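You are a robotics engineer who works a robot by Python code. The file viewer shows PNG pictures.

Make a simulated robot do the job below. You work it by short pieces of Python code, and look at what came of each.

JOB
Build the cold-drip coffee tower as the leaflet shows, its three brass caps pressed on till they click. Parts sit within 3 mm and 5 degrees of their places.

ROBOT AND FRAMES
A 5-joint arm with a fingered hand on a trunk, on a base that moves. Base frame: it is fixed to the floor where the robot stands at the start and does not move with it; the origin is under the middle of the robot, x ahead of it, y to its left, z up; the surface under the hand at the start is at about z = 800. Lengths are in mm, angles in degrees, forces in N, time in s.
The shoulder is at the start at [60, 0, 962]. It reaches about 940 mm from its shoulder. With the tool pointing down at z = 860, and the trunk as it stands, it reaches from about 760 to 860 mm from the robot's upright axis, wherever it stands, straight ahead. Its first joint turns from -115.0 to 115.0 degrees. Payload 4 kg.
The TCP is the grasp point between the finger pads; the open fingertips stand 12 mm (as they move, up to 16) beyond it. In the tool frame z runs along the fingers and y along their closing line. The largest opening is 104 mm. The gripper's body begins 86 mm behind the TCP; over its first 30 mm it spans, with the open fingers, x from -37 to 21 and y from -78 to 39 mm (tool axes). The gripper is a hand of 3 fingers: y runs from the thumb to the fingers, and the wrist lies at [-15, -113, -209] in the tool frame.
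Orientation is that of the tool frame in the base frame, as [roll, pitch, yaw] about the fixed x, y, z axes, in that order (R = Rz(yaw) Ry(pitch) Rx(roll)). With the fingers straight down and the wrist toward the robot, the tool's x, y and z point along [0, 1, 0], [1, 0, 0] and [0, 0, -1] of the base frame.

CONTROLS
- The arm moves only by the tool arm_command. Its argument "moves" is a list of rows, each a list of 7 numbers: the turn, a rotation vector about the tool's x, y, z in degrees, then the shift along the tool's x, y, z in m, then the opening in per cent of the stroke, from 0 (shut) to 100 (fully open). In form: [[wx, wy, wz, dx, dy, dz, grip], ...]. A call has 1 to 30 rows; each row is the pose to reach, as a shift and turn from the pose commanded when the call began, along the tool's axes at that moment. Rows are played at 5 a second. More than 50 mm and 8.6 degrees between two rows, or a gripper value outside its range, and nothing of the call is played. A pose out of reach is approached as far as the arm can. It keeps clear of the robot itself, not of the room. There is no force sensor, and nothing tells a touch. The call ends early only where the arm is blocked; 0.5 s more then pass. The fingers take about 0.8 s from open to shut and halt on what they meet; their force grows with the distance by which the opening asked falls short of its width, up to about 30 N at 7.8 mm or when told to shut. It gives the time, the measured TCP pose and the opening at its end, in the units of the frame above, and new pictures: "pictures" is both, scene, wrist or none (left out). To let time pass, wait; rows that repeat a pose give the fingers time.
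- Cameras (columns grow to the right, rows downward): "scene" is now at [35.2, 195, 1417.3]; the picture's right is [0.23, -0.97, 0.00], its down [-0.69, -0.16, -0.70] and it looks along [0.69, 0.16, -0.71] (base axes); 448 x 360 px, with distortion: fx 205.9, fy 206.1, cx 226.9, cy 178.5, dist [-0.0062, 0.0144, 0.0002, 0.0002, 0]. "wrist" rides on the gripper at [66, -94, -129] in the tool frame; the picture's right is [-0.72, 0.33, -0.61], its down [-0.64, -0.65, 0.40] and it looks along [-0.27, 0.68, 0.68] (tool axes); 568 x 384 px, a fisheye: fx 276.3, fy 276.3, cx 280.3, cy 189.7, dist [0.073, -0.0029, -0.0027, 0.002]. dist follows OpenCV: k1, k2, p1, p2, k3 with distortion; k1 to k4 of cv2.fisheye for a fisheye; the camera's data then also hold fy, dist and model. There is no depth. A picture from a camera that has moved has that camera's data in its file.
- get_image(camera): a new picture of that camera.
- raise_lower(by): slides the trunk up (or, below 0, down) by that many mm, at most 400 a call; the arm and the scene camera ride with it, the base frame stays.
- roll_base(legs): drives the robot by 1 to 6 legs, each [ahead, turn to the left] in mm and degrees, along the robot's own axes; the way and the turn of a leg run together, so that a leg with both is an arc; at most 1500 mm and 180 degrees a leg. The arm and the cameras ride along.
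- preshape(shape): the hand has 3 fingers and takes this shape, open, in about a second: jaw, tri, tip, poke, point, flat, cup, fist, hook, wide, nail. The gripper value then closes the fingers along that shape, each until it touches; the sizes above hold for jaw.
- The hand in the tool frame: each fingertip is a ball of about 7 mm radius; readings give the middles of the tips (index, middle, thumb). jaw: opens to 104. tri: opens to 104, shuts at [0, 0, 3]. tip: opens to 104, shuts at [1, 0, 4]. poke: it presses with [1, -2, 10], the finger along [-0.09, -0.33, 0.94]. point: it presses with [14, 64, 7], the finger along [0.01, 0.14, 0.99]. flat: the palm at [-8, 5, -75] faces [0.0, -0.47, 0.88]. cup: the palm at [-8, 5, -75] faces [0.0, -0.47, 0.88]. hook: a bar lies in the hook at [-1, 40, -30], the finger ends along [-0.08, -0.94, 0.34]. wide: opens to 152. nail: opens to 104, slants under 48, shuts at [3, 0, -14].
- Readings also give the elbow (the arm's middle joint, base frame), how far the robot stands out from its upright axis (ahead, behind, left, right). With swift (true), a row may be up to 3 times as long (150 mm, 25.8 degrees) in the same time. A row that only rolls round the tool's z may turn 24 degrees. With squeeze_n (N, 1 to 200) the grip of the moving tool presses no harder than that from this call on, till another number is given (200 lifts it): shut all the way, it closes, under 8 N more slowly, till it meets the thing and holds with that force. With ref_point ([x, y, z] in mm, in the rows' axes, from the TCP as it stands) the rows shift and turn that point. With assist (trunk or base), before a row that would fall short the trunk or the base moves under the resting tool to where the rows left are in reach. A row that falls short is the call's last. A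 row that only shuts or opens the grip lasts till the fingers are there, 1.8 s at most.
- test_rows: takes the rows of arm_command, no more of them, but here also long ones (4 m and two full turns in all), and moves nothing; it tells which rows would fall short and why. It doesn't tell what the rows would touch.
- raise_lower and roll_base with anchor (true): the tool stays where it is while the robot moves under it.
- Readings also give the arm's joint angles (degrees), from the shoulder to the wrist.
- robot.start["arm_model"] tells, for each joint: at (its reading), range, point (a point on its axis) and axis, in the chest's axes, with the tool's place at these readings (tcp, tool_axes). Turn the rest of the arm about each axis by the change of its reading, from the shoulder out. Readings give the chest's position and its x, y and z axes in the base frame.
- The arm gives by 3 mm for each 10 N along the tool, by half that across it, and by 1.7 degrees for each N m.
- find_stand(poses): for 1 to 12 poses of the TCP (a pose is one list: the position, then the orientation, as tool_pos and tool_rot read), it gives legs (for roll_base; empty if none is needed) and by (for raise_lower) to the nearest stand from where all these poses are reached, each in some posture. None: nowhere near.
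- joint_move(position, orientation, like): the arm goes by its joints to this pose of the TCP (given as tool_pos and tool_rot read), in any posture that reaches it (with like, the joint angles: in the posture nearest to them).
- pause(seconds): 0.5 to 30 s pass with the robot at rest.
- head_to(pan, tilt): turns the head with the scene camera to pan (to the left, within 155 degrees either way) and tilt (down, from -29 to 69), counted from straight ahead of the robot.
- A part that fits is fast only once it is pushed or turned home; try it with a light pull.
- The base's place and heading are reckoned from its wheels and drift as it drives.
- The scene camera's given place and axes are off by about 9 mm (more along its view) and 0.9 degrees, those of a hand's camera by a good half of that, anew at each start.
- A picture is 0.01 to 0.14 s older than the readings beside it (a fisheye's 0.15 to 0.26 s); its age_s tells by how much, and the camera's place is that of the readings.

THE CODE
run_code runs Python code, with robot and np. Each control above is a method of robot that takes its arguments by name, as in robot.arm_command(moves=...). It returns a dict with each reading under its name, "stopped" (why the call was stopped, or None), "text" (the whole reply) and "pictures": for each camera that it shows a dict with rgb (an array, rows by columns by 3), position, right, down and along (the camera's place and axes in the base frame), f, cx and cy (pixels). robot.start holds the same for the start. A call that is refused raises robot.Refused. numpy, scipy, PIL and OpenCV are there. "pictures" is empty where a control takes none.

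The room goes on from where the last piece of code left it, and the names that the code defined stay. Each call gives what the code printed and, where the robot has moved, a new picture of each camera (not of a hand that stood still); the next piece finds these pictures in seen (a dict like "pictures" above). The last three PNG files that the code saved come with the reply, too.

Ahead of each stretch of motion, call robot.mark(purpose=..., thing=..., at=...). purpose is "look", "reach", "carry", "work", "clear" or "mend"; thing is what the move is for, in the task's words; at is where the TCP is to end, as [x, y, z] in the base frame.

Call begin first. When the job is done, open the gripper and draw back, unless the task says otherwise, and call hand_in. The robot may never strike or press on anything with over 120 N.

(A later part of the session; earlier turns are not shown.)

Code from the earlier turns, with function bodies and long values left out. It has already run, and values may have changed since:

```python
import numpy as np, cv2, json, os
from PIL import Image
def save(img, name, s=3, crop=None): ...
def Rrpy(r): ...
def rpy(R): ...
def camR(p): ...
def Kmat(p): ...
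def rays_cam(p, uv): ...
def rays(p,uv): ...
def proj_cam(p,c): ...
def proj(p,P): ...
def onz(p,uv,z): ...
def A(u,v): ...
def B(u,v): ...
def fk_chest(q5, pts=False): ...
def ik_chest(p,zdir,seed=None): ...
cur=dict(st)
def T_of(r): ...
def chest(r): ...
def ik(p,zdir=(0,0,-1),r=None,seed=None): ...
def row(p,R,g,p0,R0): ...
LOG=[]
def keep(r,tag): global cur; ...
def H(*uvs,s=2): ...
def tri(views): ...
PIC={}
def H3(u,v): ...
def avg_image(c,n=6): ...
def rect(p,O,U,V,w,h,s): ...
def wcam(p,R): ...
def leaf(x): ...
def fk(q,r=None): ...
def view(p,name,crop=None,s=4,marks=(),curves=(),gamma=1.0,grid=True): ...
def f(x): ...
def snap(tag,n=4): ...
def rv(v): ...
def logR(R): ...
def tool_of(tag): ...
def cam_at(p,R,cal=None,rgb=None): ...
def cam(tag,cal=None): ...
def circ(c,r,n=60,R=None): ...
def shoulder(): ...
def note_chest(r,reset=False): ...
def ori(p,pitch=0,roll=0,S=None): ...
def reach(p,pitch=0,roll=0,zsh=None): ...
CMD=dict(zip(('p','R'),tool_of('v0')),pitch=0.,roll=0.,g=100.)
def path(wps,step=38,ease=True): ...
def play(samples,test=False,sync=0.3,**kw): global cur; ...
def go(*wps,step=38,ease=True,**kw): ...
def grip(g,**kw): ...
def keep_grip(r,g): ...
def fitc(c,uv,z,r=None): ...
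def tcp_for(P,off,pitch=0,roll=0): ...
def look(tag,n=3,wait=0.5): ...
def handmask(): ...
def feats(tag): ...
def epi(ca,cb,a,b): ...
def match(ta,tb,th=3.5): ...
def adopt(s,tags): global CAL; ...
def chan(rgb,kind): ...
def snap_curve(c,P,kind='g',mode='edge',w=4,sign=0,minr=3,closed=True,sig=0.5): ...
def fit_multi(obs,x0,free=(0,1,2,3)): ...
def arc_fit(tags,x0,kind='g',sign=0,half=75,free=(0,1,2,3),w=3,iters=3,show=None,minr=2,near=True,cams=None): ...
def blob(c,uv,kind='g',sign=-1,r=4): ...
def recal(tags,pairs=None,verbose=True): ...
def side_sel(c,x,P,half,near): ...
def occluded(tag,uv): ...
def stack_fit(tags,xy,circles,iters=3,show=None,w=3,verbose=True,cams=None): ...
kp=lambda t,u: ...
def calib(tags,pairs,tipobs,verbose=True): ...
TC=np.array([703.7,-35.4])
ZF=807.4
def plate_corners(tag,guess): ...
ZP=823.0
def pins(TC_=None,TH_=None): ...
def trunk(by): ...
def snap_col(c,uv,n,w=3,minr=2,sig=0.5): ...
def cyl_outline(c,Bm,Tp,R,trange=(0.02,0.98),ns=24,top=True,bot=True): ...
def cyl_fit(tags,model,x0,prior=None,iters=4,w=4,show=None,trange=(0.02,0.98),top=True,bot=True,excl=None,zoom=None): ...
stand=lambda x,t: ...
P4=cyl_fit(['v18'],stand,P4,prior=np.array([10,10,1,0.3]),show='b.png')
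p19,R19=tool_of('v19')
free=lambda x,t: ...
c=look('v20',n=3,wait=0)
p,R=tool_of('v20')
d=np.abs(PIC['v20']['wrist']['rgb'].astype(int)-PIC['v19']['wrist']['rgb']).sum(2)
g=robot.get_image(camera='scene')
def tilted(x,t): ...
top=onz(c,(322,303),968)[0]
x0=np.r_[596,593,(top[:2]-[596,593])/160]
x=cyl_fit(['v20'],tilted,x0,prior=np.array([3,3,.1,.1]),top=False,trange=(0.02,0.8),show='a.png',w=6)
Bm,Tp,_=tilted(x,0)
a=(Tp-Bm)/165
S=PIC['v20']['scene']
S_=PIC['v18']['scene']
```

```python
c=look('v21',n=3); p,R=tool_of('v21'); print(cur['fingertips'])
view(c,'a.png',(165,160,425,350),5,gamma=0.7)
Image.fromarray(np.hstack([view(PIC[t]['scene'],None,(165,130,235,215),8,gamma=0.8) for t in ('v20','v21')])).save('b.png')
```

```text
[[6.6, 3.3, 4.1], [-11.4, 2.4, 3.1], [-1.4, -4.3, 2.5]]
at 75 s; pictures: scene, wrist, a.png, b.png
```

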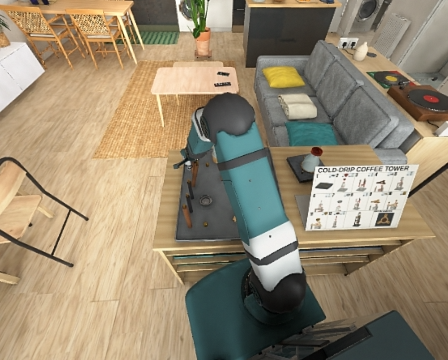

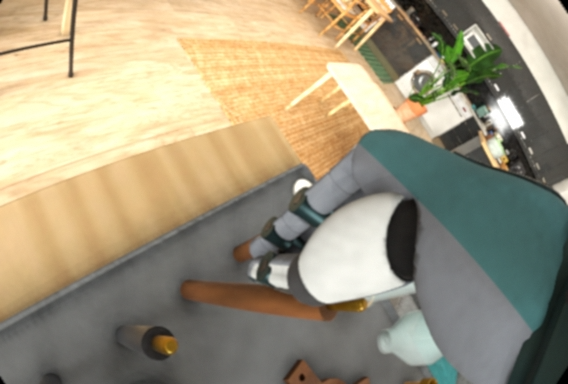

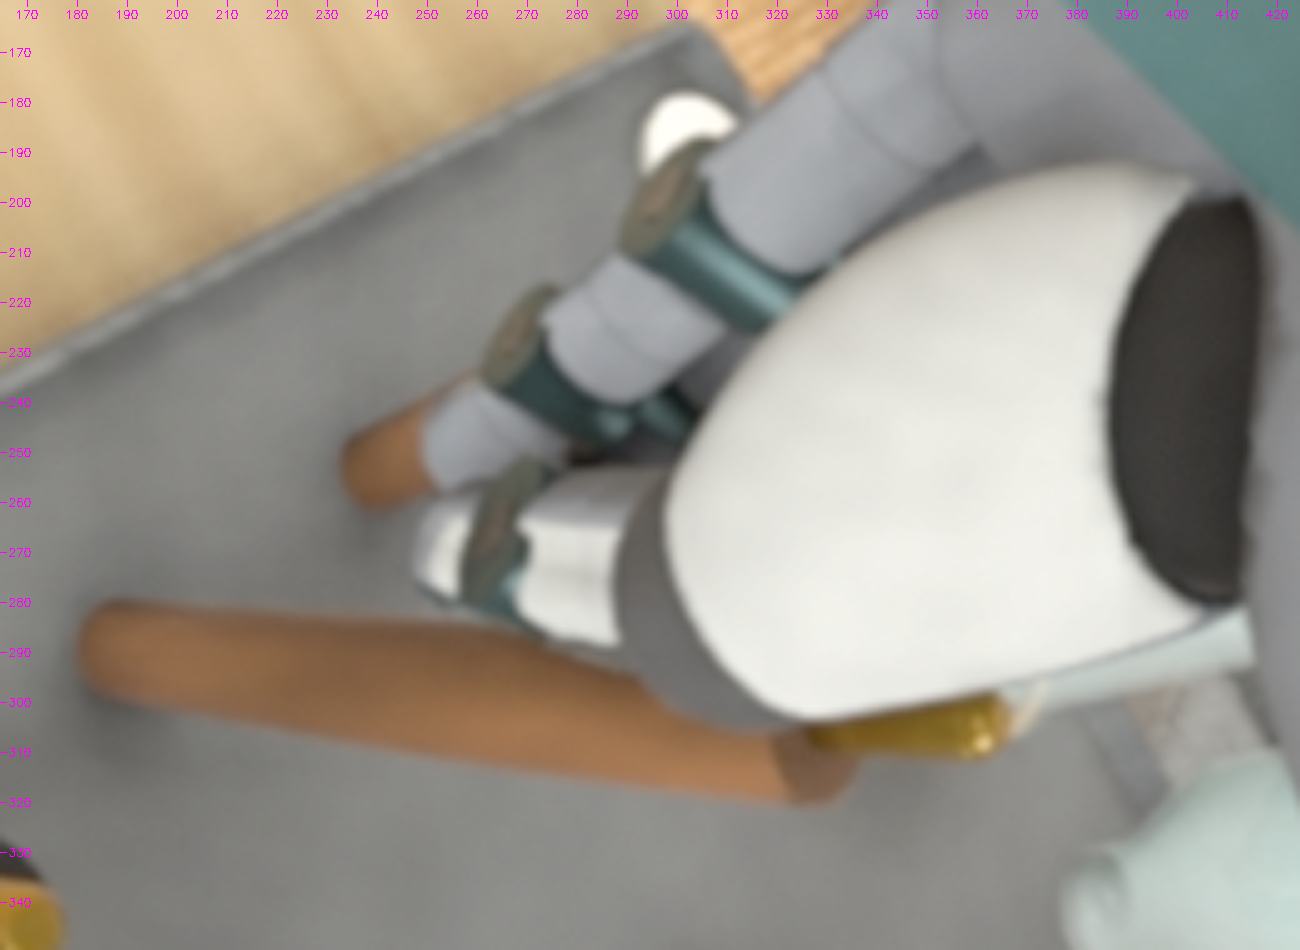

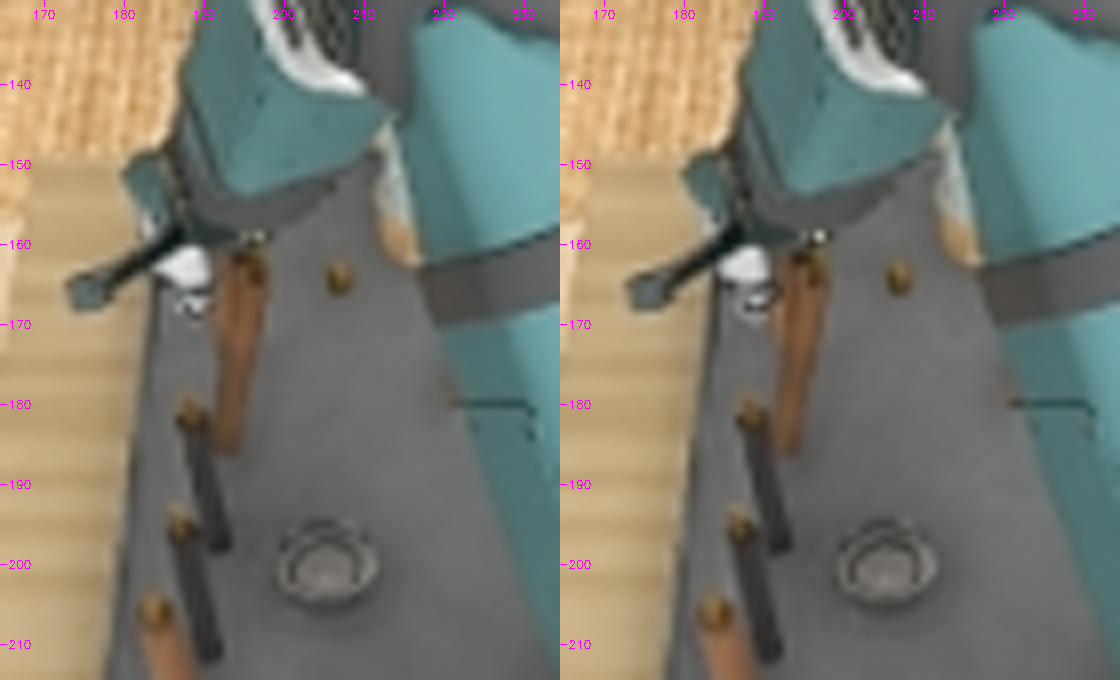

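```python
x=cyl_fit(['v21'],tilted,x,prior=np.array([3,3,.1,.1]),top=True,trange=(0.02,0.97),w=3)
Bm,Tp,_=tilted(x,0); a=(Tp-Bm)/165; print(Tp,proj(c,[Tp,Tp+20*a]),[(R.T@(Bm+a*s-p)).round(1).tolist() for s in (0,140,165,187)])
t=tcp_for(Bm+a*138,(-2.0,-1,3.5)); print(t)
robot.mark(purpose='mend',thing='first brown post',at=t.tolist())
grip(55,squeeze_n=200)
go(t,step=14,sync=0.1)
c=look('v22',n=3); p,R=tool_of('v22'); print(cur['fingertips'])
x=cyl_fit(['v21','v22'],tilted,x,prior=np.array([3,3,.1,.1]),top=True,trange=(0.02,0.97),w=3,show='a.png')
Bm,Tp,_=tilted(x,0); a=(Tp-Bm)/165; print(np.degrees(np.arccos(a[2])),[(R.T@(Bm+a*s-p)).round(1).tolist() for s in (0,138,165,187)])
```

```text
fit [595.9  594.24   0.03  -0.24] rms 0.31 [17, 12, 20, 0, 0]
[600.4  555.26 969.9 ] [[334.44 303.56]
 [366.62 304.59]] [[-2.4, -0.3, 141.0], [-34.0, -10.2, 5.0], [-39.7, -12.0, -19.3], [-44.6, -13.5, -40.6]]
[599.85 563.87 947.18]
gap 55.1 tips [[6.8, 36.3, 3.9], [-11.6, 34.8, 4.3], [-1.2, -36.3, 2.9]] pos [595.7, 596.7, 949.8] [179.9, 0.0, 114.6] None
at [600.2 565.3 947.7] err [0.35 1.43 0.52] rot err [ 0.19  0.07 -0.01] gap 55.5 stop None t 77.1 chest z 1191.7
[[6.8, 36.3, 3.9], [-11.6, 34.8, 4.3], [-1.2, -36.3, 2.9]]
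fit [595.84 594.09   0.03  -0.24] rms 0.86 [17, 12, 20, 0, 0, 23, 24, 20, 0, 0]
13.790537547958 [[28.0, 6.8, 138.2], [-3.5, -1.4, 4.1], [-9.7, -3.0, -22.2], [-14.8, -4.3, -43.5]]
at 78 s; pictures: scene, wrist, a.png
```

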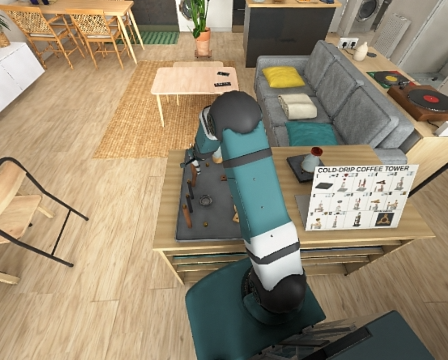

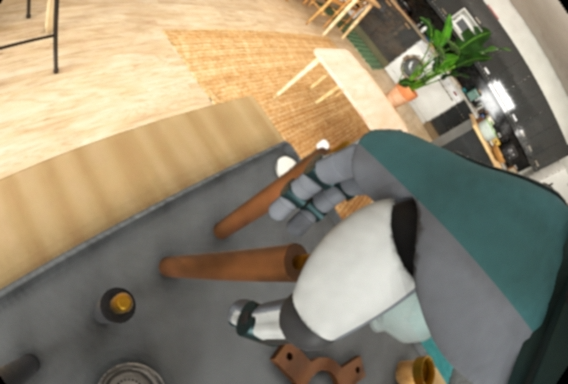

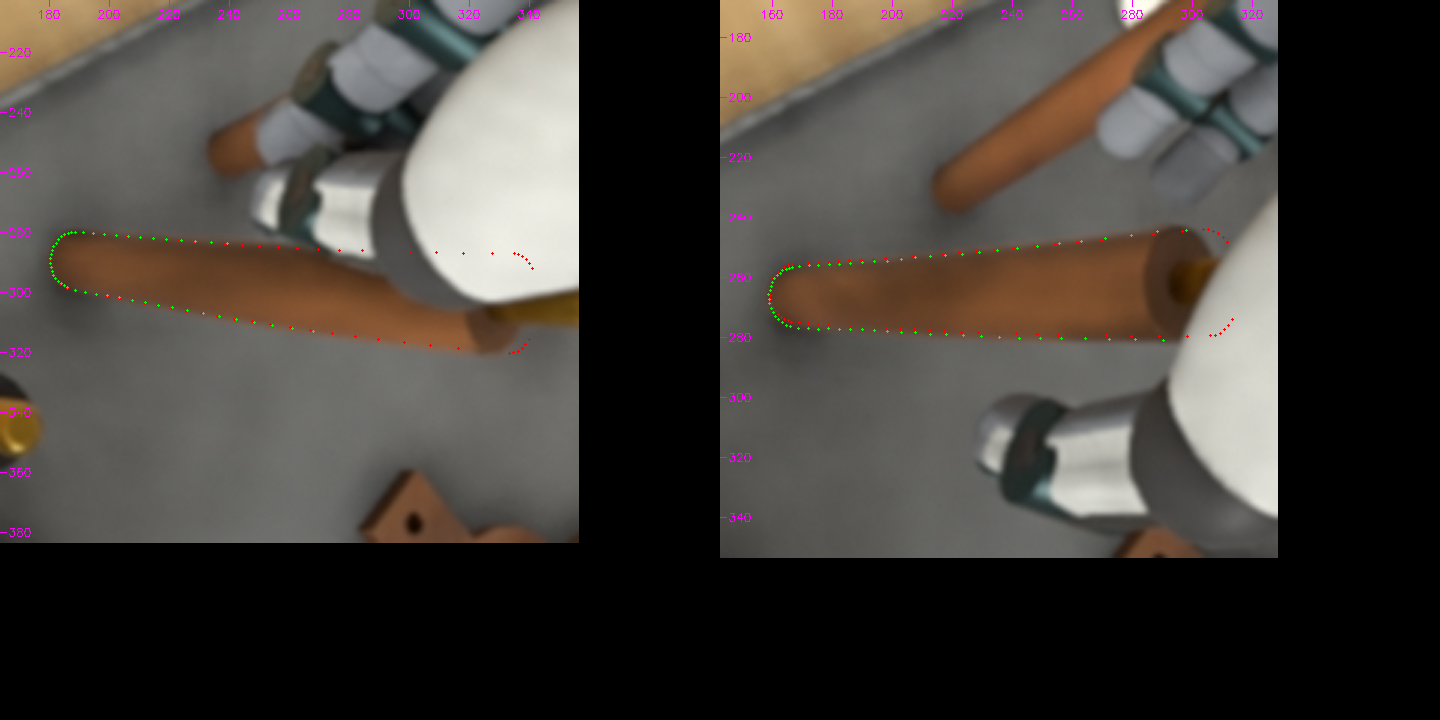

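```python
c21,c22=cam('v21'),cam('v22')
Image.fromarray(np.hstack([view(c21,None,(310,280,375,330),10,gamma=0.7),view(c22,None,(270,237,335,287),10,gamma=0.7)])).save('a.png')
T=tri([(c21,(328,303.5)),(c22,(297.5,262.3))]); print(T,np.linalg.norm(T-Bm),R.T@(T-p))
for z in (960,965,970,975):
    for cc,u in ((c21,(328,303.5)),(c22,(297.5,262.3))):
        Q=onz(cc,u,z)[0]; print(z,Q,np.linalg.norm(Q-Bm).round(1),R.T@(Q-p))
# same check on the upright post
c18=cam('v18'); print(onz(c18,(298,250),972),P4)
```

```text
[597.98 557.36 967.65] 162.23287090811766 [ -6.59  -4.68 -19.91]
960 [605.44 552.98 960.  ] 156.2 [-13.41   0.65 -12.27]
960 [604.36 554.79 960.  ] 155.6 [-11.33   0.31 -12.27]
965 [600.8  555.81 965.  ] 160.1 [ -9.07  -2.63 -17.26]
965 [599.96 556.48 965.  ] 159.9 [ -8.14  -3.17 -17.26]
970 [596.16 558.63 970.  ] 164.2 [ -4.73  -5.9  -22.26]
970 [595.55 558.16 970.  ] 164.3 [ -4.95  -6.64 -22.26]
975 [591.52 561.46 975.  ] 168.6 [ -0.39  -9.18 -27.25]
975 [591.15 559.85 975.  ] 168.9 [ -1.75 -10.12 -27.25]
[[596.55 593.55 972.  ]] [595.89 593.42 972.1    9.4 ]
at 78 s; pictures: a.png
```

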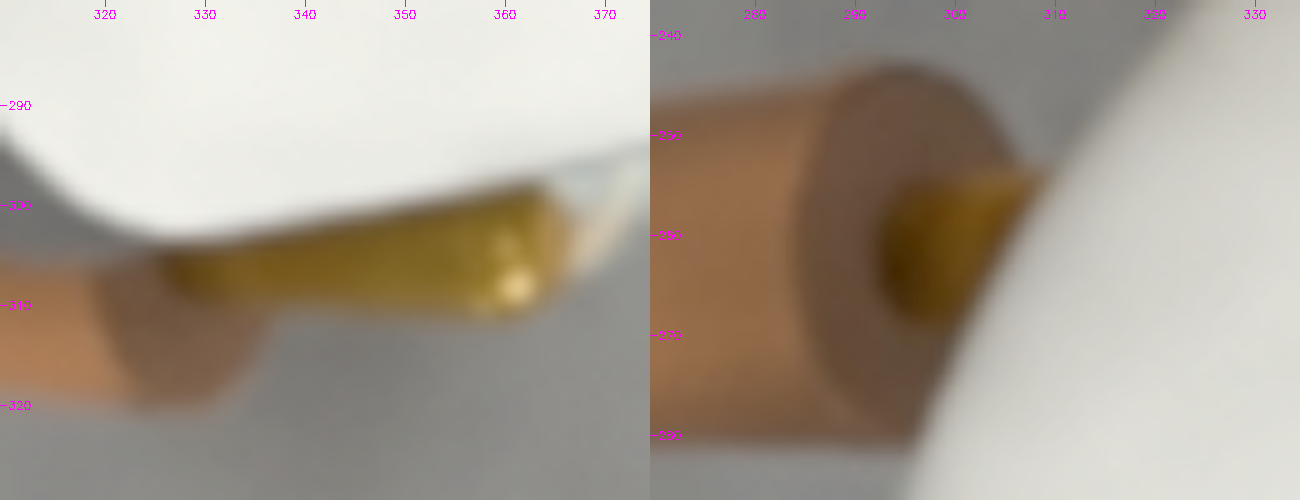

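```python
go(CMD['p']+R@np.array([0.9,-3.3,0]),ease=False,sync=0)
grip(11,squeeze_n=7)
c=look('v23',n=3); p,R=tool_of('v23'); print(cur['fingertips'],cur['finger_gap'])
view(c,'a.png',(140,190,340,330),6,gamma=0.7,marks=[proj(c,p+np.array(cur['fingertips'])@R.T)])
```

```text
at [596.7 564.4 946.8] err [ 0.21  0.76 -0.43] rot err [ 0.13 -0.06 -0.11] gap 55.5 stop None t 78.1 chest z 1191.7
gap 15.7 tips [[6.4, 12.8, 4.1], [-10.6, 10.8, 4.2], [-0.2, -18.0, 3.3]] pos [596.9, 564.5, 946.5] [-180.0, -0.2, 111.6] None
[[6.4, 12.8, 4.1], [-10.6, 10.8, 4.2], [0.6, -16.6, 3.3]] 14.5
at 80 s; pictures: scene, wrist, a.png
```

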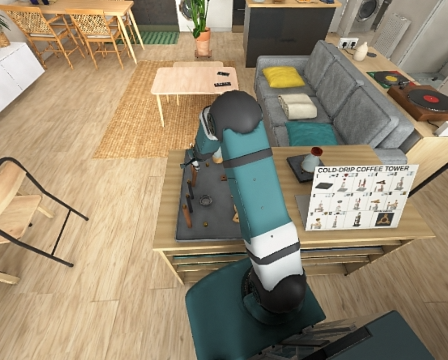

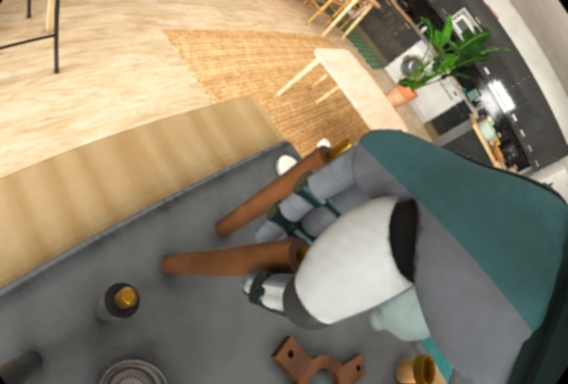

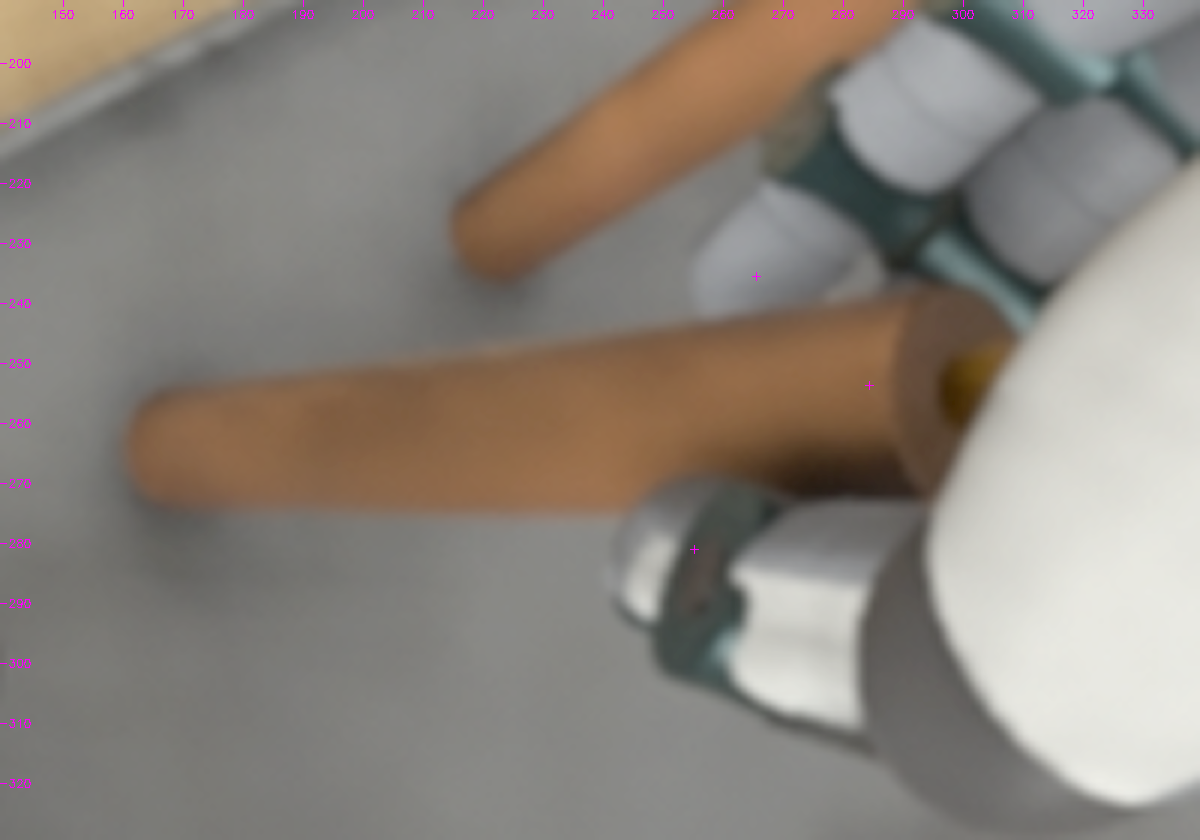

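```python
g_=np.array([-0.6,-1.2,3.7]); P=p+R@g_; Lg=np.linalg.norm(P-Bm); print(P,Lg)
t=tcp_for((595.8,593.6,ZF+Lg),g_); d=t-p
robot.mark(purpose='mend',thing='first brown post',at=t.tolist())
go(CMD['p']+d*0.5+[0,0,0.6],CMD['p']+d,step=9,sync=0.1)
c=look('v24',n=3); p,R=tool_of('v24'); print(cur['fingertips'],cur['finger_gap'])
x=cyl_fit(['v24'],free,np.r_[595.8,593.6,595.8,593.6],prior=np.array([10,10,1.5,1.5]),top=False,trange=(0.02,0.95),show='a.png',w=5)
print('bottom',R.T@(np.r_[x[:2],ZF]-p),'top',R.T@(np.r_[x[2:4],972]-p))
```

```text
[596.46 563.04 943.74] 137.64264912115283
at [596.6 595.9 948.7] err [0.82 1.65 0.17] rot err [ 0.18  0.08 -0.27] gap 14.1 stop None t 82.0 chest z 1191.7
[[6.4, 12.8, 4.1], [-11.4, 10.2, 4.7], [1.2, -16.8, 2.8]] 12.6
fit [595.55 592.87 595.69 595.29] rms 0.48 [12, 19, 20]
bottom [ -1.72  -1.6  141.77] top [  0.84  -0.47 -22.83]
at 82 s; pictures: scene, wrist, a.png
```

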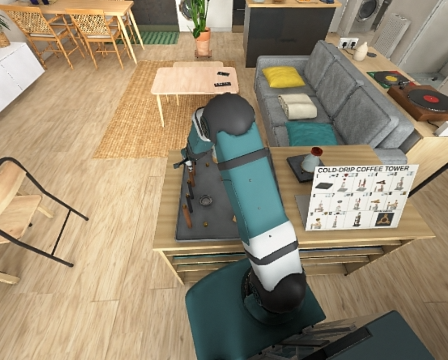

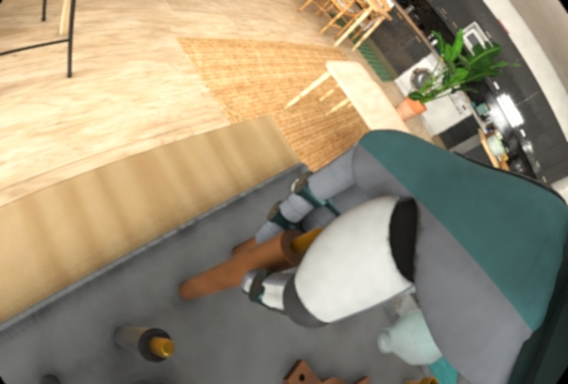

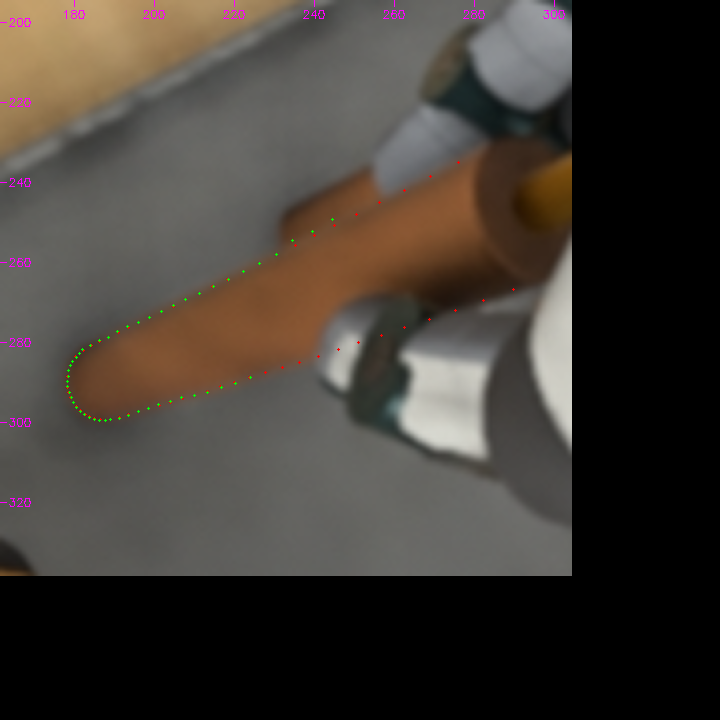

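```python
p24,R24=tool_of('v24')
robot.mark(purpose='carry',thing='first brown post',at=[683,-102,965])
go(CMD['p']+[0,0,45],step=14,sync=0.1)
c=look('v25',n=3); p,R=tool_of('v25'); print(cur['fingertips'],cur['finger_gap'])
def inhand(dz,L,Rr):
    def m(x,t):
        p,R=tool_of(t); return p+R@np.r_[x[:2],dz],p+R@np.r_[x[2:4],dz-L],Rr
    return m
x=cyl_fit(['v25'],inhand(141.8,164.6,9.4),np.r_[-1.7,-1.6,0,-1],prior=np.array([10,10,1.5,1.5]),top=False,trange=(0.02,0.95),w=6)
view(c,'a.png',(140,210,330,320),6,gamma=0.7,curves=[proj(c,np.vstack(cyl_outline(c,*inhand(141.8,164.6,9.4)(x,'v25'))))])
```

```text
at [596.1 595.2 993.6] err [0.24 0.79 0.05] rot err [ 0.18  0.08 -0.28] gap 12.5 stop None t 84.0 chest z 1191.7
[[6.4, 12.8, 4.1], [-11.4, 10.2, 4.7], [0.1, -16.8, 2.0]] 12.5
fit [ 4.58 -0.32  0.08 -0.77] rms 0.48 [13, 15, 20]
at 85 s; pictures: scene, wrist, a.png
```

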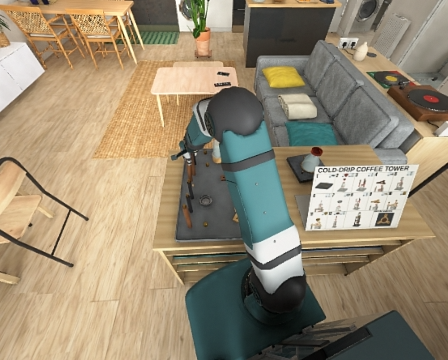

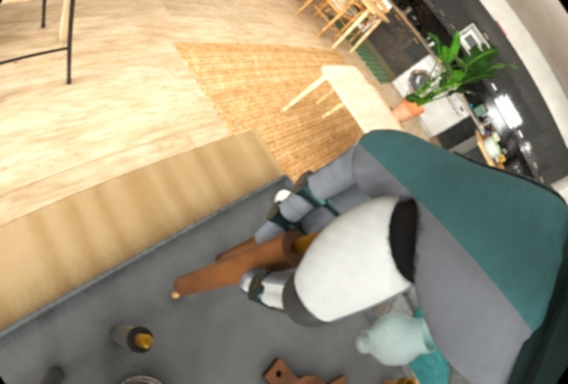

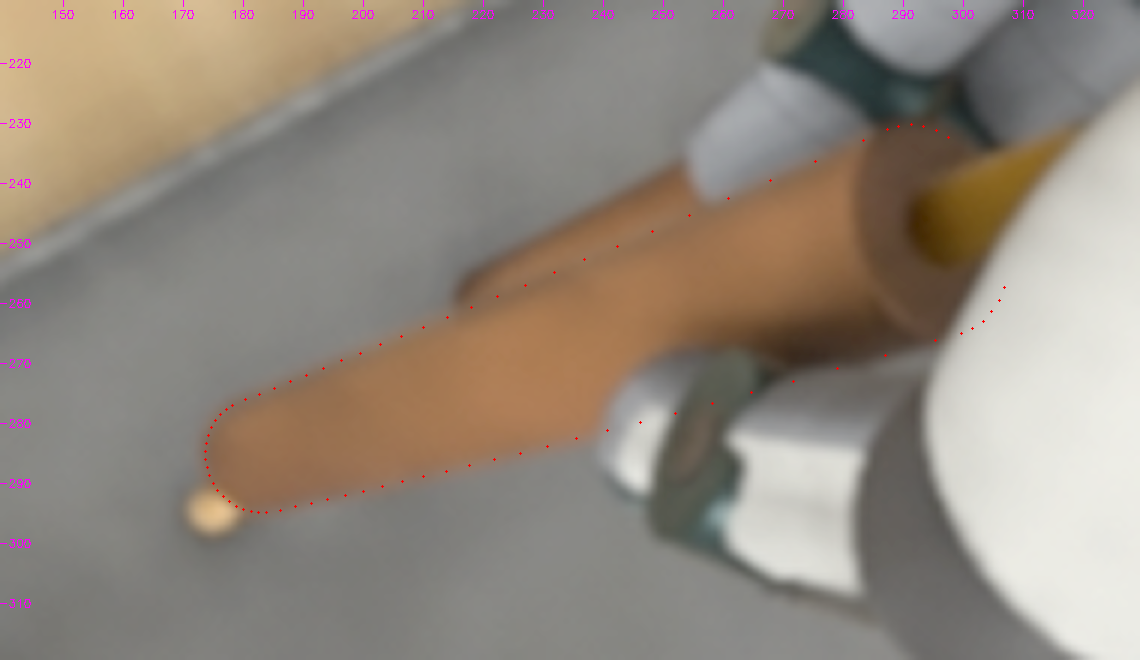

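```python
HB=np.r_[x[:2],141.8]; HX=x.copy()
pin=pins()[2]
t=tcp_for(np.r_[pin,868],HB)
go((615,480,1050),(665,150,1112),np.r_[t[:2],1112],t,step=36,sync=0.15)
c=look('v26',n=4); p,R=tool_of('v26'); print(cur['fingertips'],cur['finger_gap'])
HX=cyl_fit(['v26'],inhand(141.8,164.6,9.4),HX,prior=np.array([10,10,1.5,1.5]),top=False,trange=(0.02,0.95),w=4)
def ring_fit(tag,minr=30,r=44.15):
    c=cam(tag); u,ok=snap_curve(c,circ(np.r_[TC,828.3],r,90),'y','ridge',w=4,minr=minr); ok&=~occluded(tag,u)
    I=c['rgb'][np.clip(u[:,1].round().astype(int),0,383),np.clip(u[:,0].round().astype(int),0,567)].astype(float); ok&=(I[:,1]>0.62*I[:,0])&(I[:,2]<0.55*I[:,0])
    x,e=fit_multi([(c,u[ok])],np.r_[TC,828.3,r],(0,1)); print('ring',x[:2],round(e,2),ok.sum()); return x[:2],u[ok]
rc,u=ring_fit('v26')
view(c,'a.png',(70,200,330,370),5,gamma=0.8,curves=[proj(c,np.vstack(cyl_outline(c,*inhand(141.8,164.6,9.4)(HX,'v26')))),u]+[proj(c,np.vstack([circ(np.r_[q,ZP],4,16),circ(np.r_[q,839],3.5,16)])) for q in pins()])
```

```text
at [ 679.7 -105.8 1009.4] err [-0.31  0.17 -0.4 ] rot err [0.12 0.16 0.05] gap 12.9 stop None t 90.0 chest z 1191.7
[[6.4, 12.2, 3.5], [-11.4, 10.2, 4.7], [-0.4, -16.7, 3.4]] 13.0
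fit [ 2.04 -2.37 -1.15  0.29] rms 0.55 [13, 20, 17]
ring [704.07 -35.34] 0.16 40
at 90 s; pictures: scene, wrist, a.png
```

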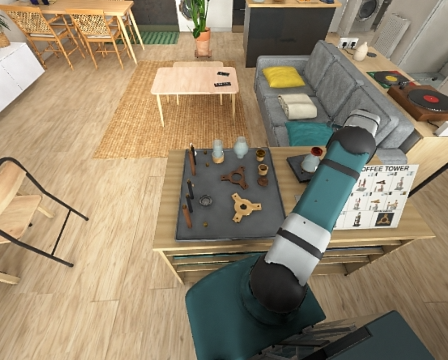

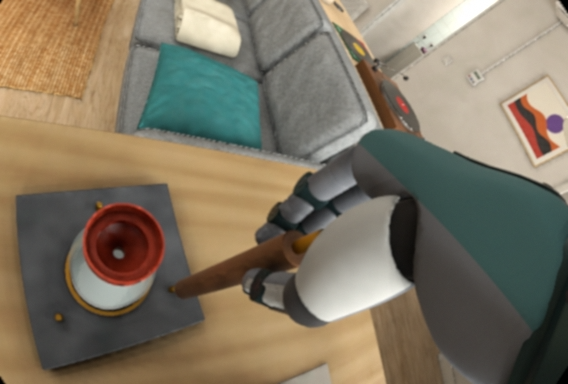

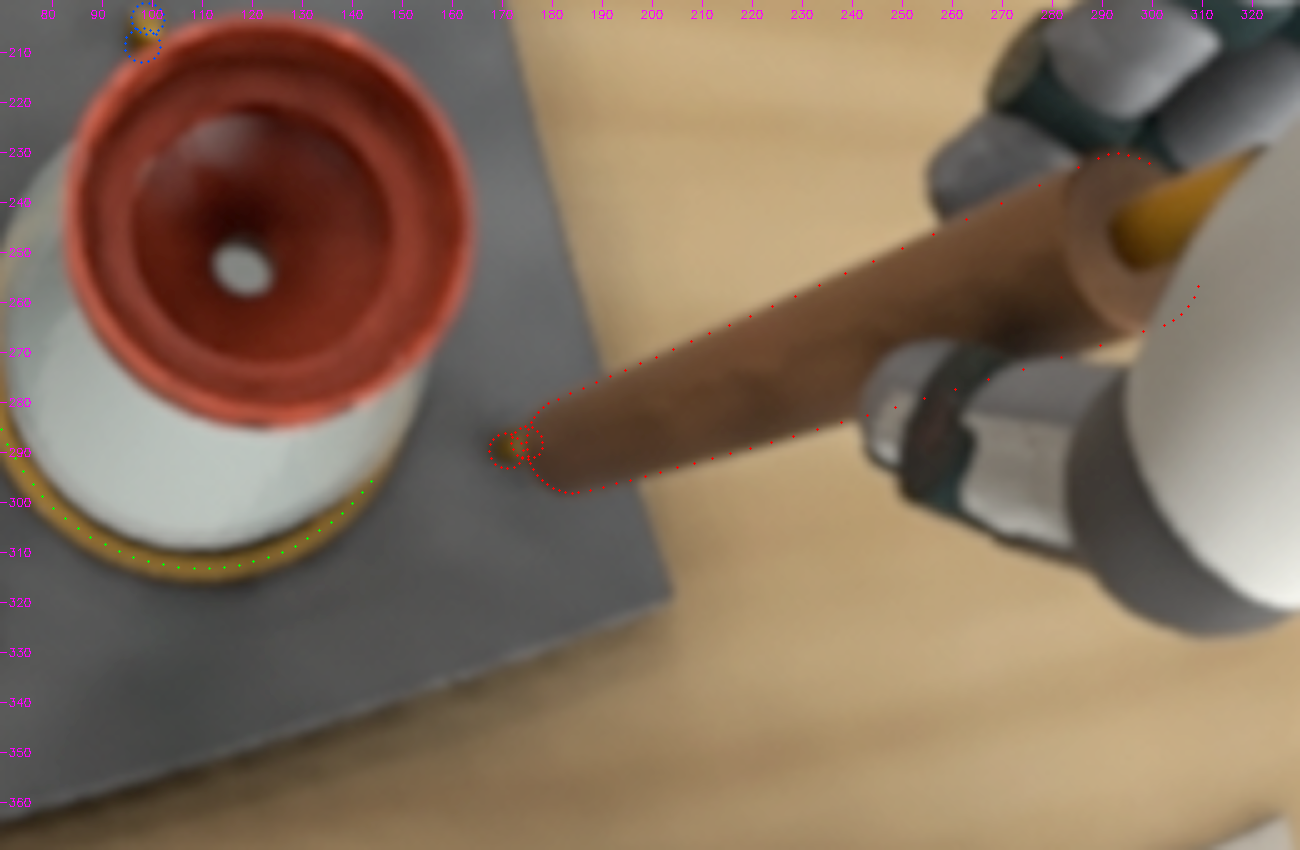

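```python
def foot(tag,HX,dz): p,R=tool_of(tag); return p+R@np.r_[HX[:2],dz]
b=foot('v26',HX,141.8); pin=pins(rc)[2]; d=np.r_[pin,843]-b; print(b,pin,d)
go(CMD['p']+d,step=14,sync=0)
c=look('v27',n=4); rc,u=ring_fit('v27')
HX=cyl_fit(['v27'],inhand(141.8,164.6,9.4),HX,prior=np.array([10,10,1.5,1.5]),top=False,trange=(0.02,0.95),w=3)
b=foot('v27',HX,141.8); pin=pins(rc)[2]; print(b,pin,pin-b[:2])
view(c,'a.png',(150,260,220,315),12,gamma=0.8,curves=[proj(c,np.vstack(cyl_outline(c,*inhand(141.8,164.6,9.4)(HX,'v27')))),proj(c,np.vstack([circ(np.r_[pin,ZP],4,16),circ(np.r_[pin,839],3.5,16)]))])
```

```text
[ 678.67 -102.12  868.  ] [ 682.85 -102.04] [  4.18   0.07 -25.  ]
at [ 685.3 -106.4  985.2] err [ 1.16 -0.53  0.46] rot err [ 0.14  0.02 -0.24] gap 12.0 stop None t 91.8 chest z 1191.7
ring [703.79 -36.35] 0.15 39
fit [ 4.27 -1.67 -2.2   1.  ] rms 0.5 [15, 20, 20]
[ 685.2  -101.49  843.03] [ 682.56 -103.05] [-2.63 -1.56]
at 92 s; pictures: scene, wrist, a.png
```

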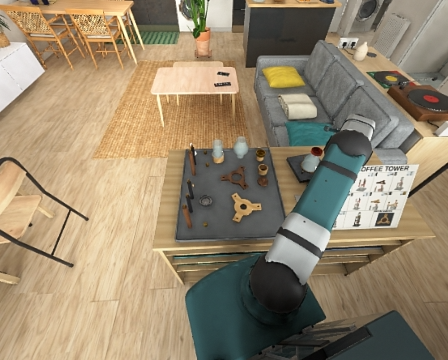

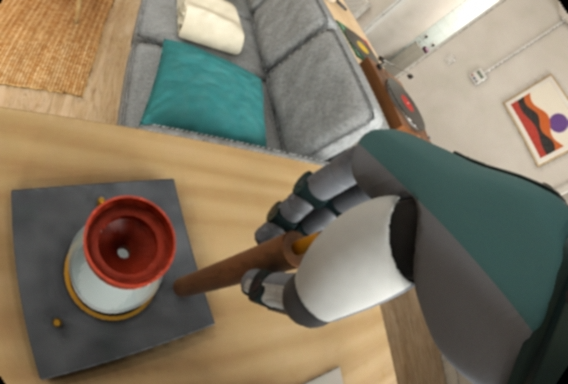

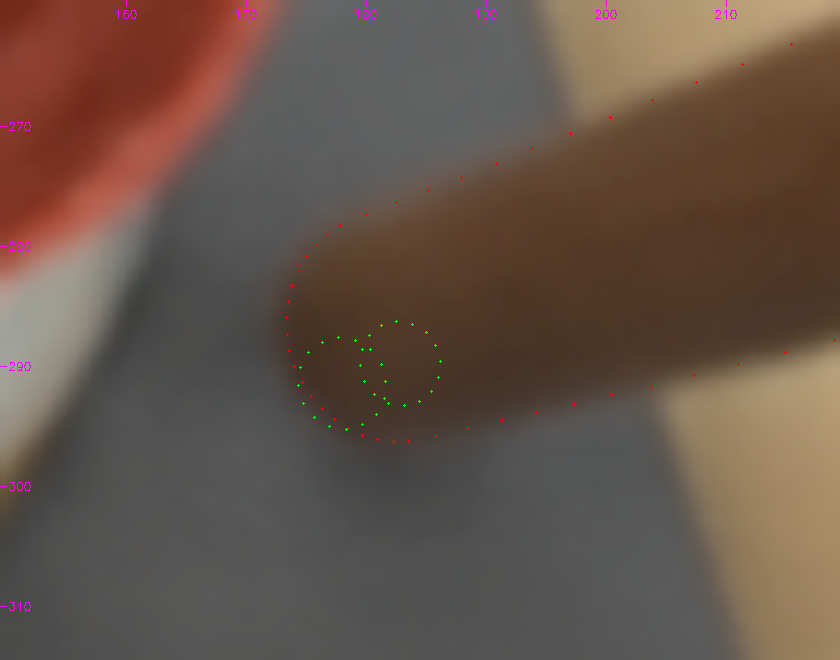

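```python
c=look('v28',n=4); rc,u=ring_fit('v28')
HX2=cyl_fit(['v28'],inhand(141.8,164.6,9.4),HX,prior=np.array([10,10,1.5,1.5]),top=False,trange=(0.02,0.95),w=3)
b=foot('v28',HX2,141.8); pin=pins(rc)[2]; print(b,pin,pin-b[:2],cur['fingertips'])
Image.fromarray(np.hstack([view(cam(t),None,(165,220,325,305),4,gamma=0.8) for t in ('v26','v27','v28')])).save('a.png')
```

```text
ring [703.83 -36.33] 0.14 39
fit [ 0.46 -0.75 -2.39  2.55] rms 0.61 [13, 19, 17]
[ 683.68 -105.15  843.12] [ 682.6  -103.03] [-1.07  2.11] [[5.3, 13.5, 4.7], [-11.7, 10.2, 2.8], [-0.4, -16.7, 3.4]]
at 93 s; pictures: scene, wrist, a.png
```

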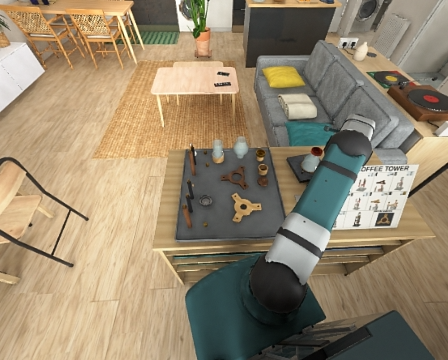

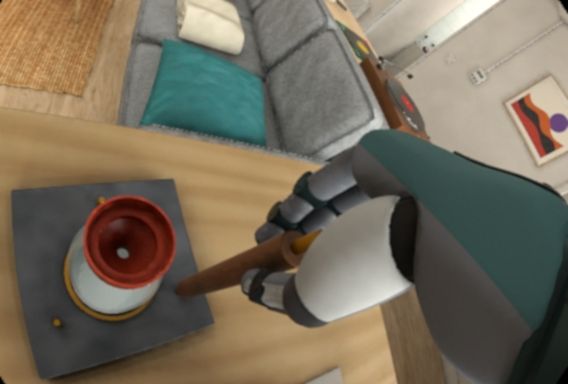

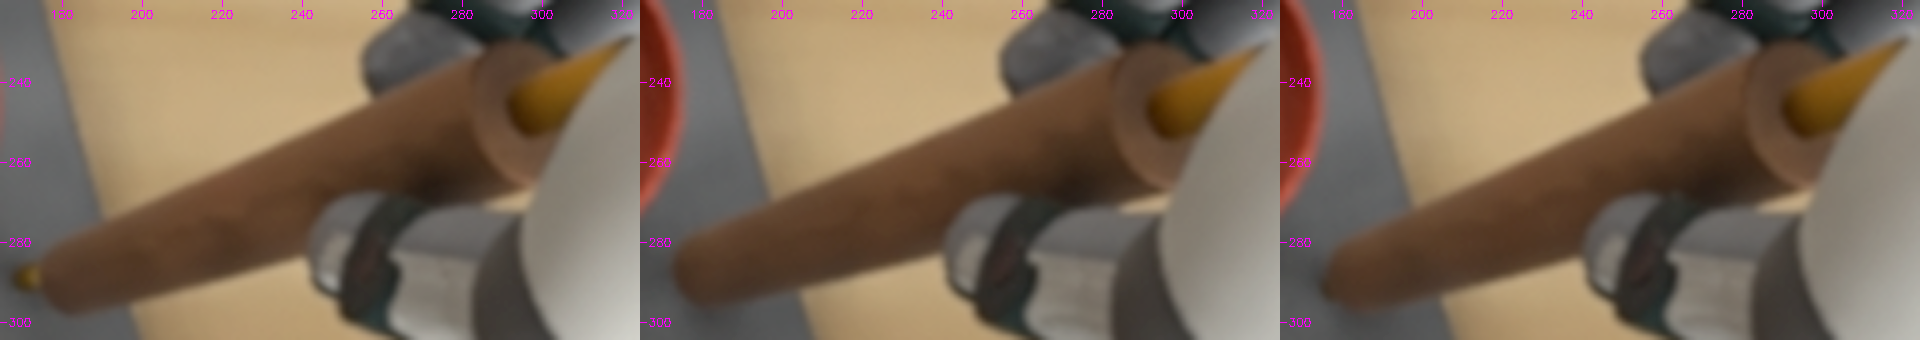

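```python
t=CMD['p']+[-1.8,0.3,0]
go(t+[0,0,-1],t+[0,0,-20.5],step=4,ease=False,sync=0)
c=look('v29',n=4); rc,u=ring_fit('v29'); p,R=tool_of('v29')
HX2=cyl_fit(['v29'],inhand(141.8,164.6,9.4),HX,prior=np.array([10,10,1.5,1.5]),top=False,trange=(0.02,0.95),w=3)
b=foot('v29',HX2,141.8); pin=pins(rc)[2]; print(b,pin,pin-b[:2],cur['fingertips'])
Image.fromarray(np.hstack([view(cam(t),None,(165,220,325,305),4,gamma=0.8) for t in ('v28','v29')])).save('a.png')
```

```text
at [ 682.4 -106.5  965.2] err [ 0.06 -0.93  0.96] rot err [ 0.06  0.08 -0.17] gap 12.7 stop None t 94.3 chest z 1191.7
ring [703.82 -36.78] 0.12 38
fit [-4.65  2.51 -1.65  0.24] rms 0.43 [13, 19, 17]
[ 680.95 -111.21  824.42] [ 682.59 -103.48] [1.65 7.73] [[6.6, 11.9, 4.3], [-10.1, 11.1, 3.5], [0.6, -16.9, 3.3]]
at 95 s; pictures: scene, wrist, a.png
```

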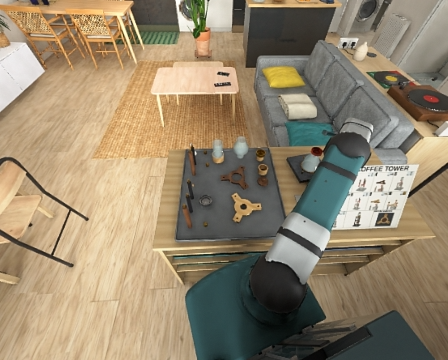

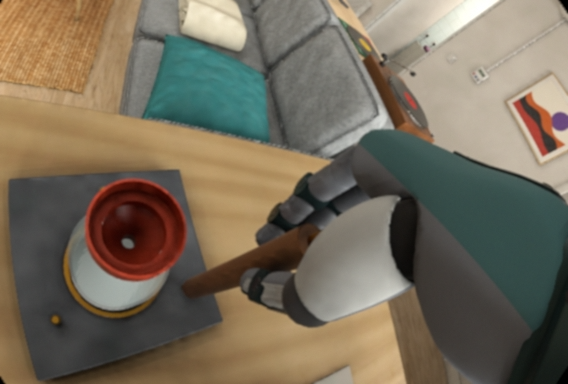

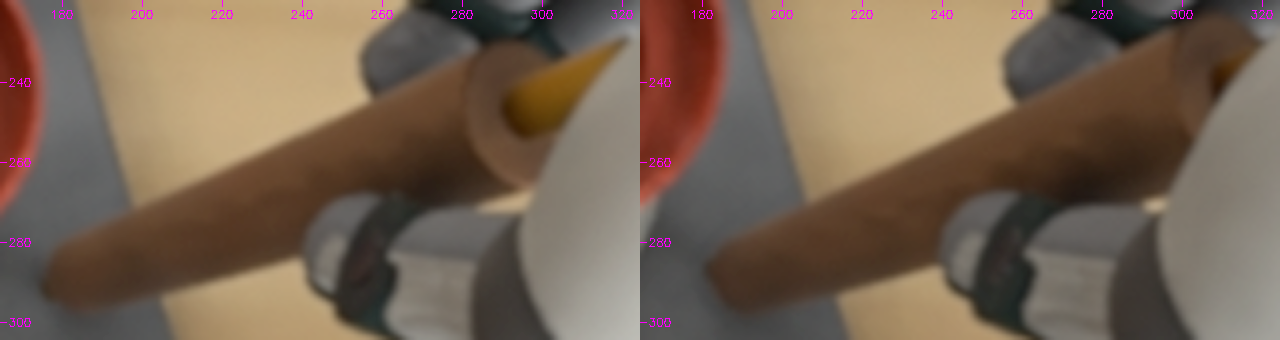

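```python
def top_dz(tag,uv,xy=(-1,-0.7)):
    ct=cam_at(np.zeros(3),np.eye(3)); d=rays(ct,uv)[0]; o=ct['position']
    s=((np.array(xy)-o[:2])@d[:2])/(d[:2]@d[:2]); return o+s*d
Image.fromarray(np.hstack([view(cam(t),None,(275,220,325,270),10,gamma=0.6) for t in ('v24','v28','v29')])).save('a.png')
for t,uv in (('v24',(295.5,246.5)),('v28',(296,246.5)),('v29',(313,238))): print(t,top_dz(t,uv))
for dz in (126,128,130,132):
    h=cyl_fit(['v29'],inhand(dz,164.6,9.4),HX2,prior=np.array([10,10,1.5,1.5]),top=False,trange=(0.02,0.9),w=3); b=foot('v29',h,dz); print(dz,b,pin-b[:2])
# where is the third pin really?
c26=cam('v26'); c5=cam('v5')
Image.fromarray(np.hstack([view(c26,None,(160,275,190,305),16,gamma=0.6,curves=[proj(c26,np.vstack([circ(np.r_[pins([704.07,-35.34])[2],z],4,24) for z in (ZP,838)]))]),view(c5,None,(318,334,348,364),16,gamma=0.6,curves=[proj(c5,np.vstack([circ(np.r_[pins()[2],z],4,24) for z in (ZP,838)]))]),view(cam('v8'),None,(176,189,206,219),16,gamma=0.6,curves=[proj(cam('v8'),np.vstack([circ(np.r_[pins()[0],z],4,24) for z in (ZP,838)]))])])).save('b.png')
```

```text
v24 [ -0.07   0.03 -22.97]
v28 [ -0.15  -0.03 -23.31]
v29 [  0.4    0.38 -36.55]
fit [-1.22 -1.71 -2.25  0.88] rms 0.59 [12, 18, 16]
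126 [ 679.62 -105.94  840.23] [2.98 2.46]
fit [-1.57 -1.24 -2.3   0.96] rms 0.58 [12, 18, 20]
128 [ 679.79 -106.51  838.23] [2.81 3.02]
fit [-2.02 -0.71 -2.19  0.78] rms 0.54 [12, 18, 20]
130 [ 679.94 -107.18  836.23] [2.65 3.7 ]
fit [-2.45 -0.16 -1.84  0.36] rms 0.5 [13, 19, 20]
132 [ 680.12 -107.85  834.23] [2.47 4.37]
at 95 s; pictures: a.png, b.png
```

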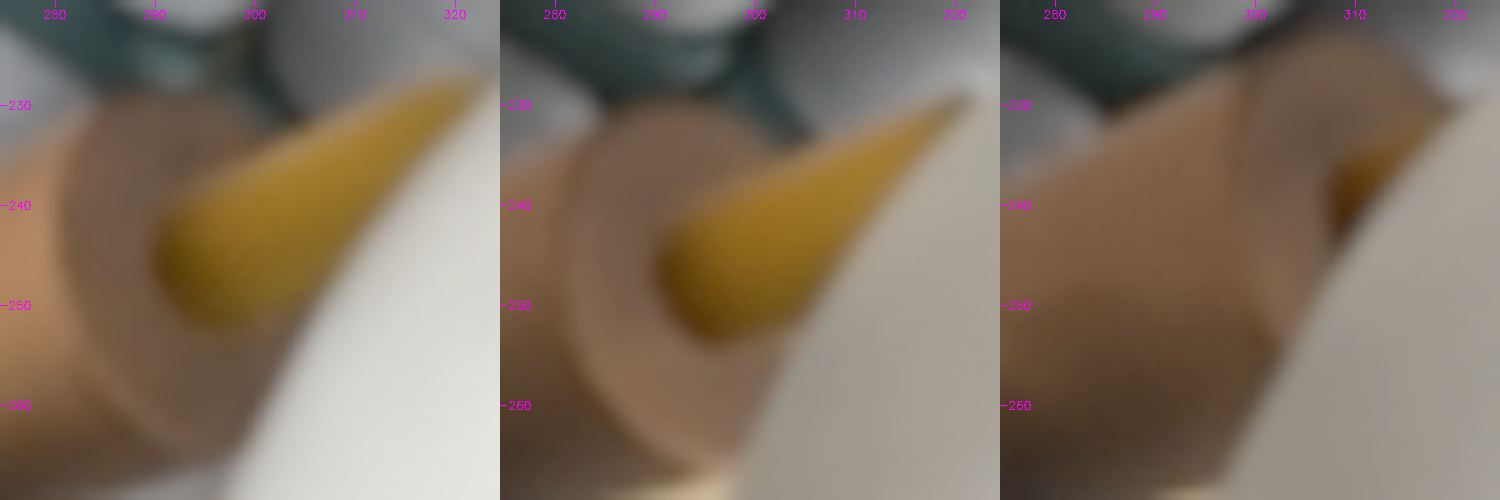

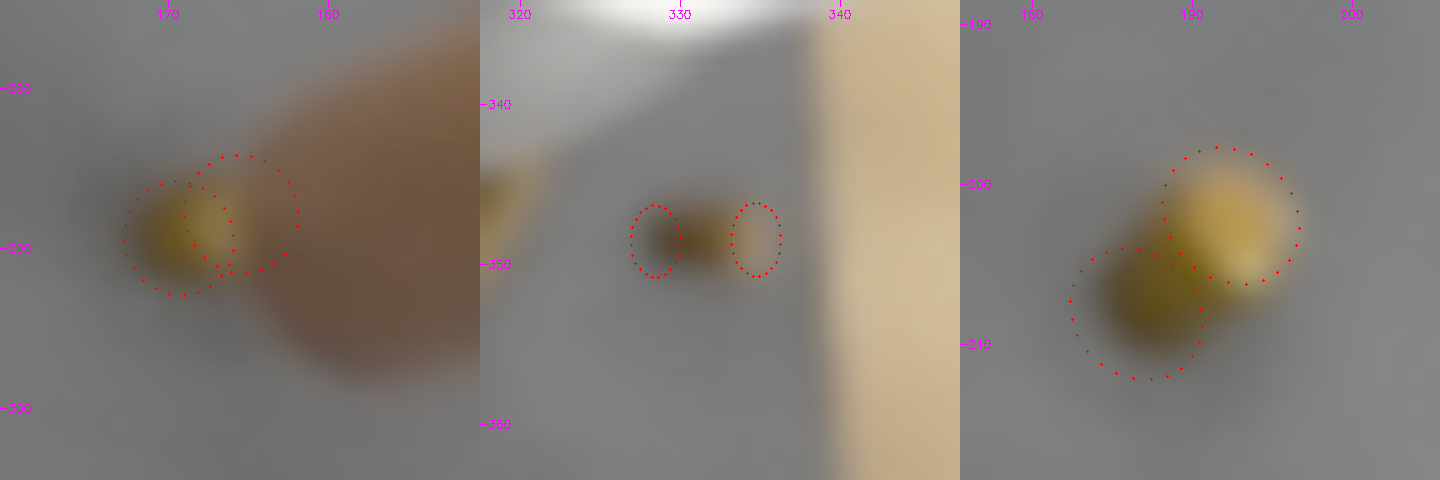

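```python
DZ=128.4
robot.mark(purpose='mend',thing='first brown post',at=[684.5,-103.5,953])
t=CMD['p'].copy()
go(t+[0,0,3.5],t+[2.0,2.0,3.5],step=1.5,ease=False,sync=0)
def watch(n,k,dz,L=164.6,Rr=9.4,h0=(0,-1,-1,0),base='w'):
    out=[]
    for i in range(n):
        tag=f'{base}{len(PIC)}'; look(tag,n=2)
        import io,contextlib
        with contextlib.redirect_stdout(io.StringIO()):
            rc,u=ring_fit(tag); h=cyl_fit([tag],inhand(dz,L,Rr),np.array(h0,float),prior=np.array([10,10,1.5,1.5]),top=False,trange=(0.02,0.9),w=6)
        b=foot(tag,h,dz); pin=pins(rc)[k]; print(tag,'in hand',h[:2],'foot',b,'need',pin-b[:2]); out.append(np.r_[pin-b[:2],b[2]])
    return np.array(out),tag
o,tag=watch(3,2,DZ)
print(cur['fingertips'],cur['finger_gap'])
```

```text
at [ 684.9 -103.8  968.6] err [ 0.56 -0.23  0.86] rot err [ 0.22 -0.04 -0.28] gap 12.6 stop None t 96.0 chest z 1191.7
w33 in hand [-2.56 -1.74] foot [ 681.95 -104.88  839.27] need [1.25 2.14]
w34 in hand [-2.5  -1.82] foot [ 681.93 -104.83  839.32] need [1.28 2.07]
w35 in hand [-2.58 -1.54] foot [ 682.1  -105.01  839.27] need [1.11 2.27]
[[6.6, 11.9, 4.3], [-10.1, 11.1, 3.5], [0.6, -16.9, 3.3]] 12.6
at 98 s; pictures: scene, wrist
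```

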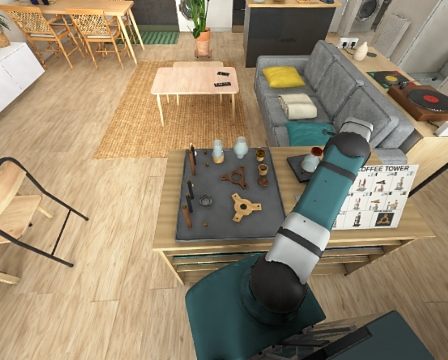

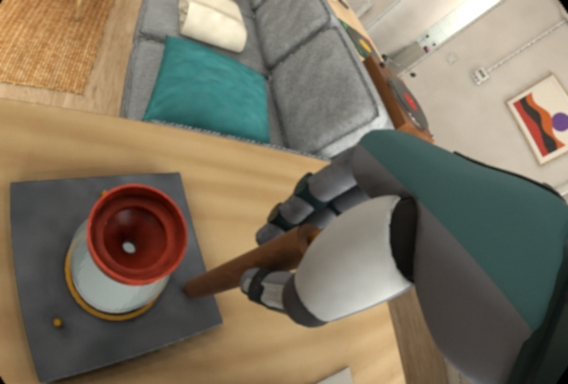

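```python
t=CMD['p'].copy()
go(t+[1.1,1.9,1.2],step=1.0,ease=False,sync=0)
o,tag=watch(2,2,DZ)
m=o.mean(0)
if np.linalg.norm(m[:2])<1.2 and np.ptp(o[:,:2],axis=0).max()<1:
    go(CMD['p']+[m[0],m[1],-(m[2]-824)],step=3.5,ease=False,sync=0)
    o,tag=watch(1,2,DZ)
    Image.fromarray(np.hstack([view(cam(t),None,(165,220,325,305),4,gamma=0.8) for t in ('w35',tag)])).save('a.png')
```

```text
at [ 686.4 -102.2  969.7] err [ 0.96 -0.53  0.76] rot err [ 0.06  0.08 -0.04] gap 10.9 stop None t 98.6 chest z 1191.7
w36 in hand [ 1.58 -5.74] foot [681.9  -97.72 841.43] need [ 0.92 -4.96]
w37 in hand [ 0.94 -5.37] foot [681.83 -98.46 841.43] need [ 1.01 -4.21]
at 100 s; pictures: scene, wrist
```

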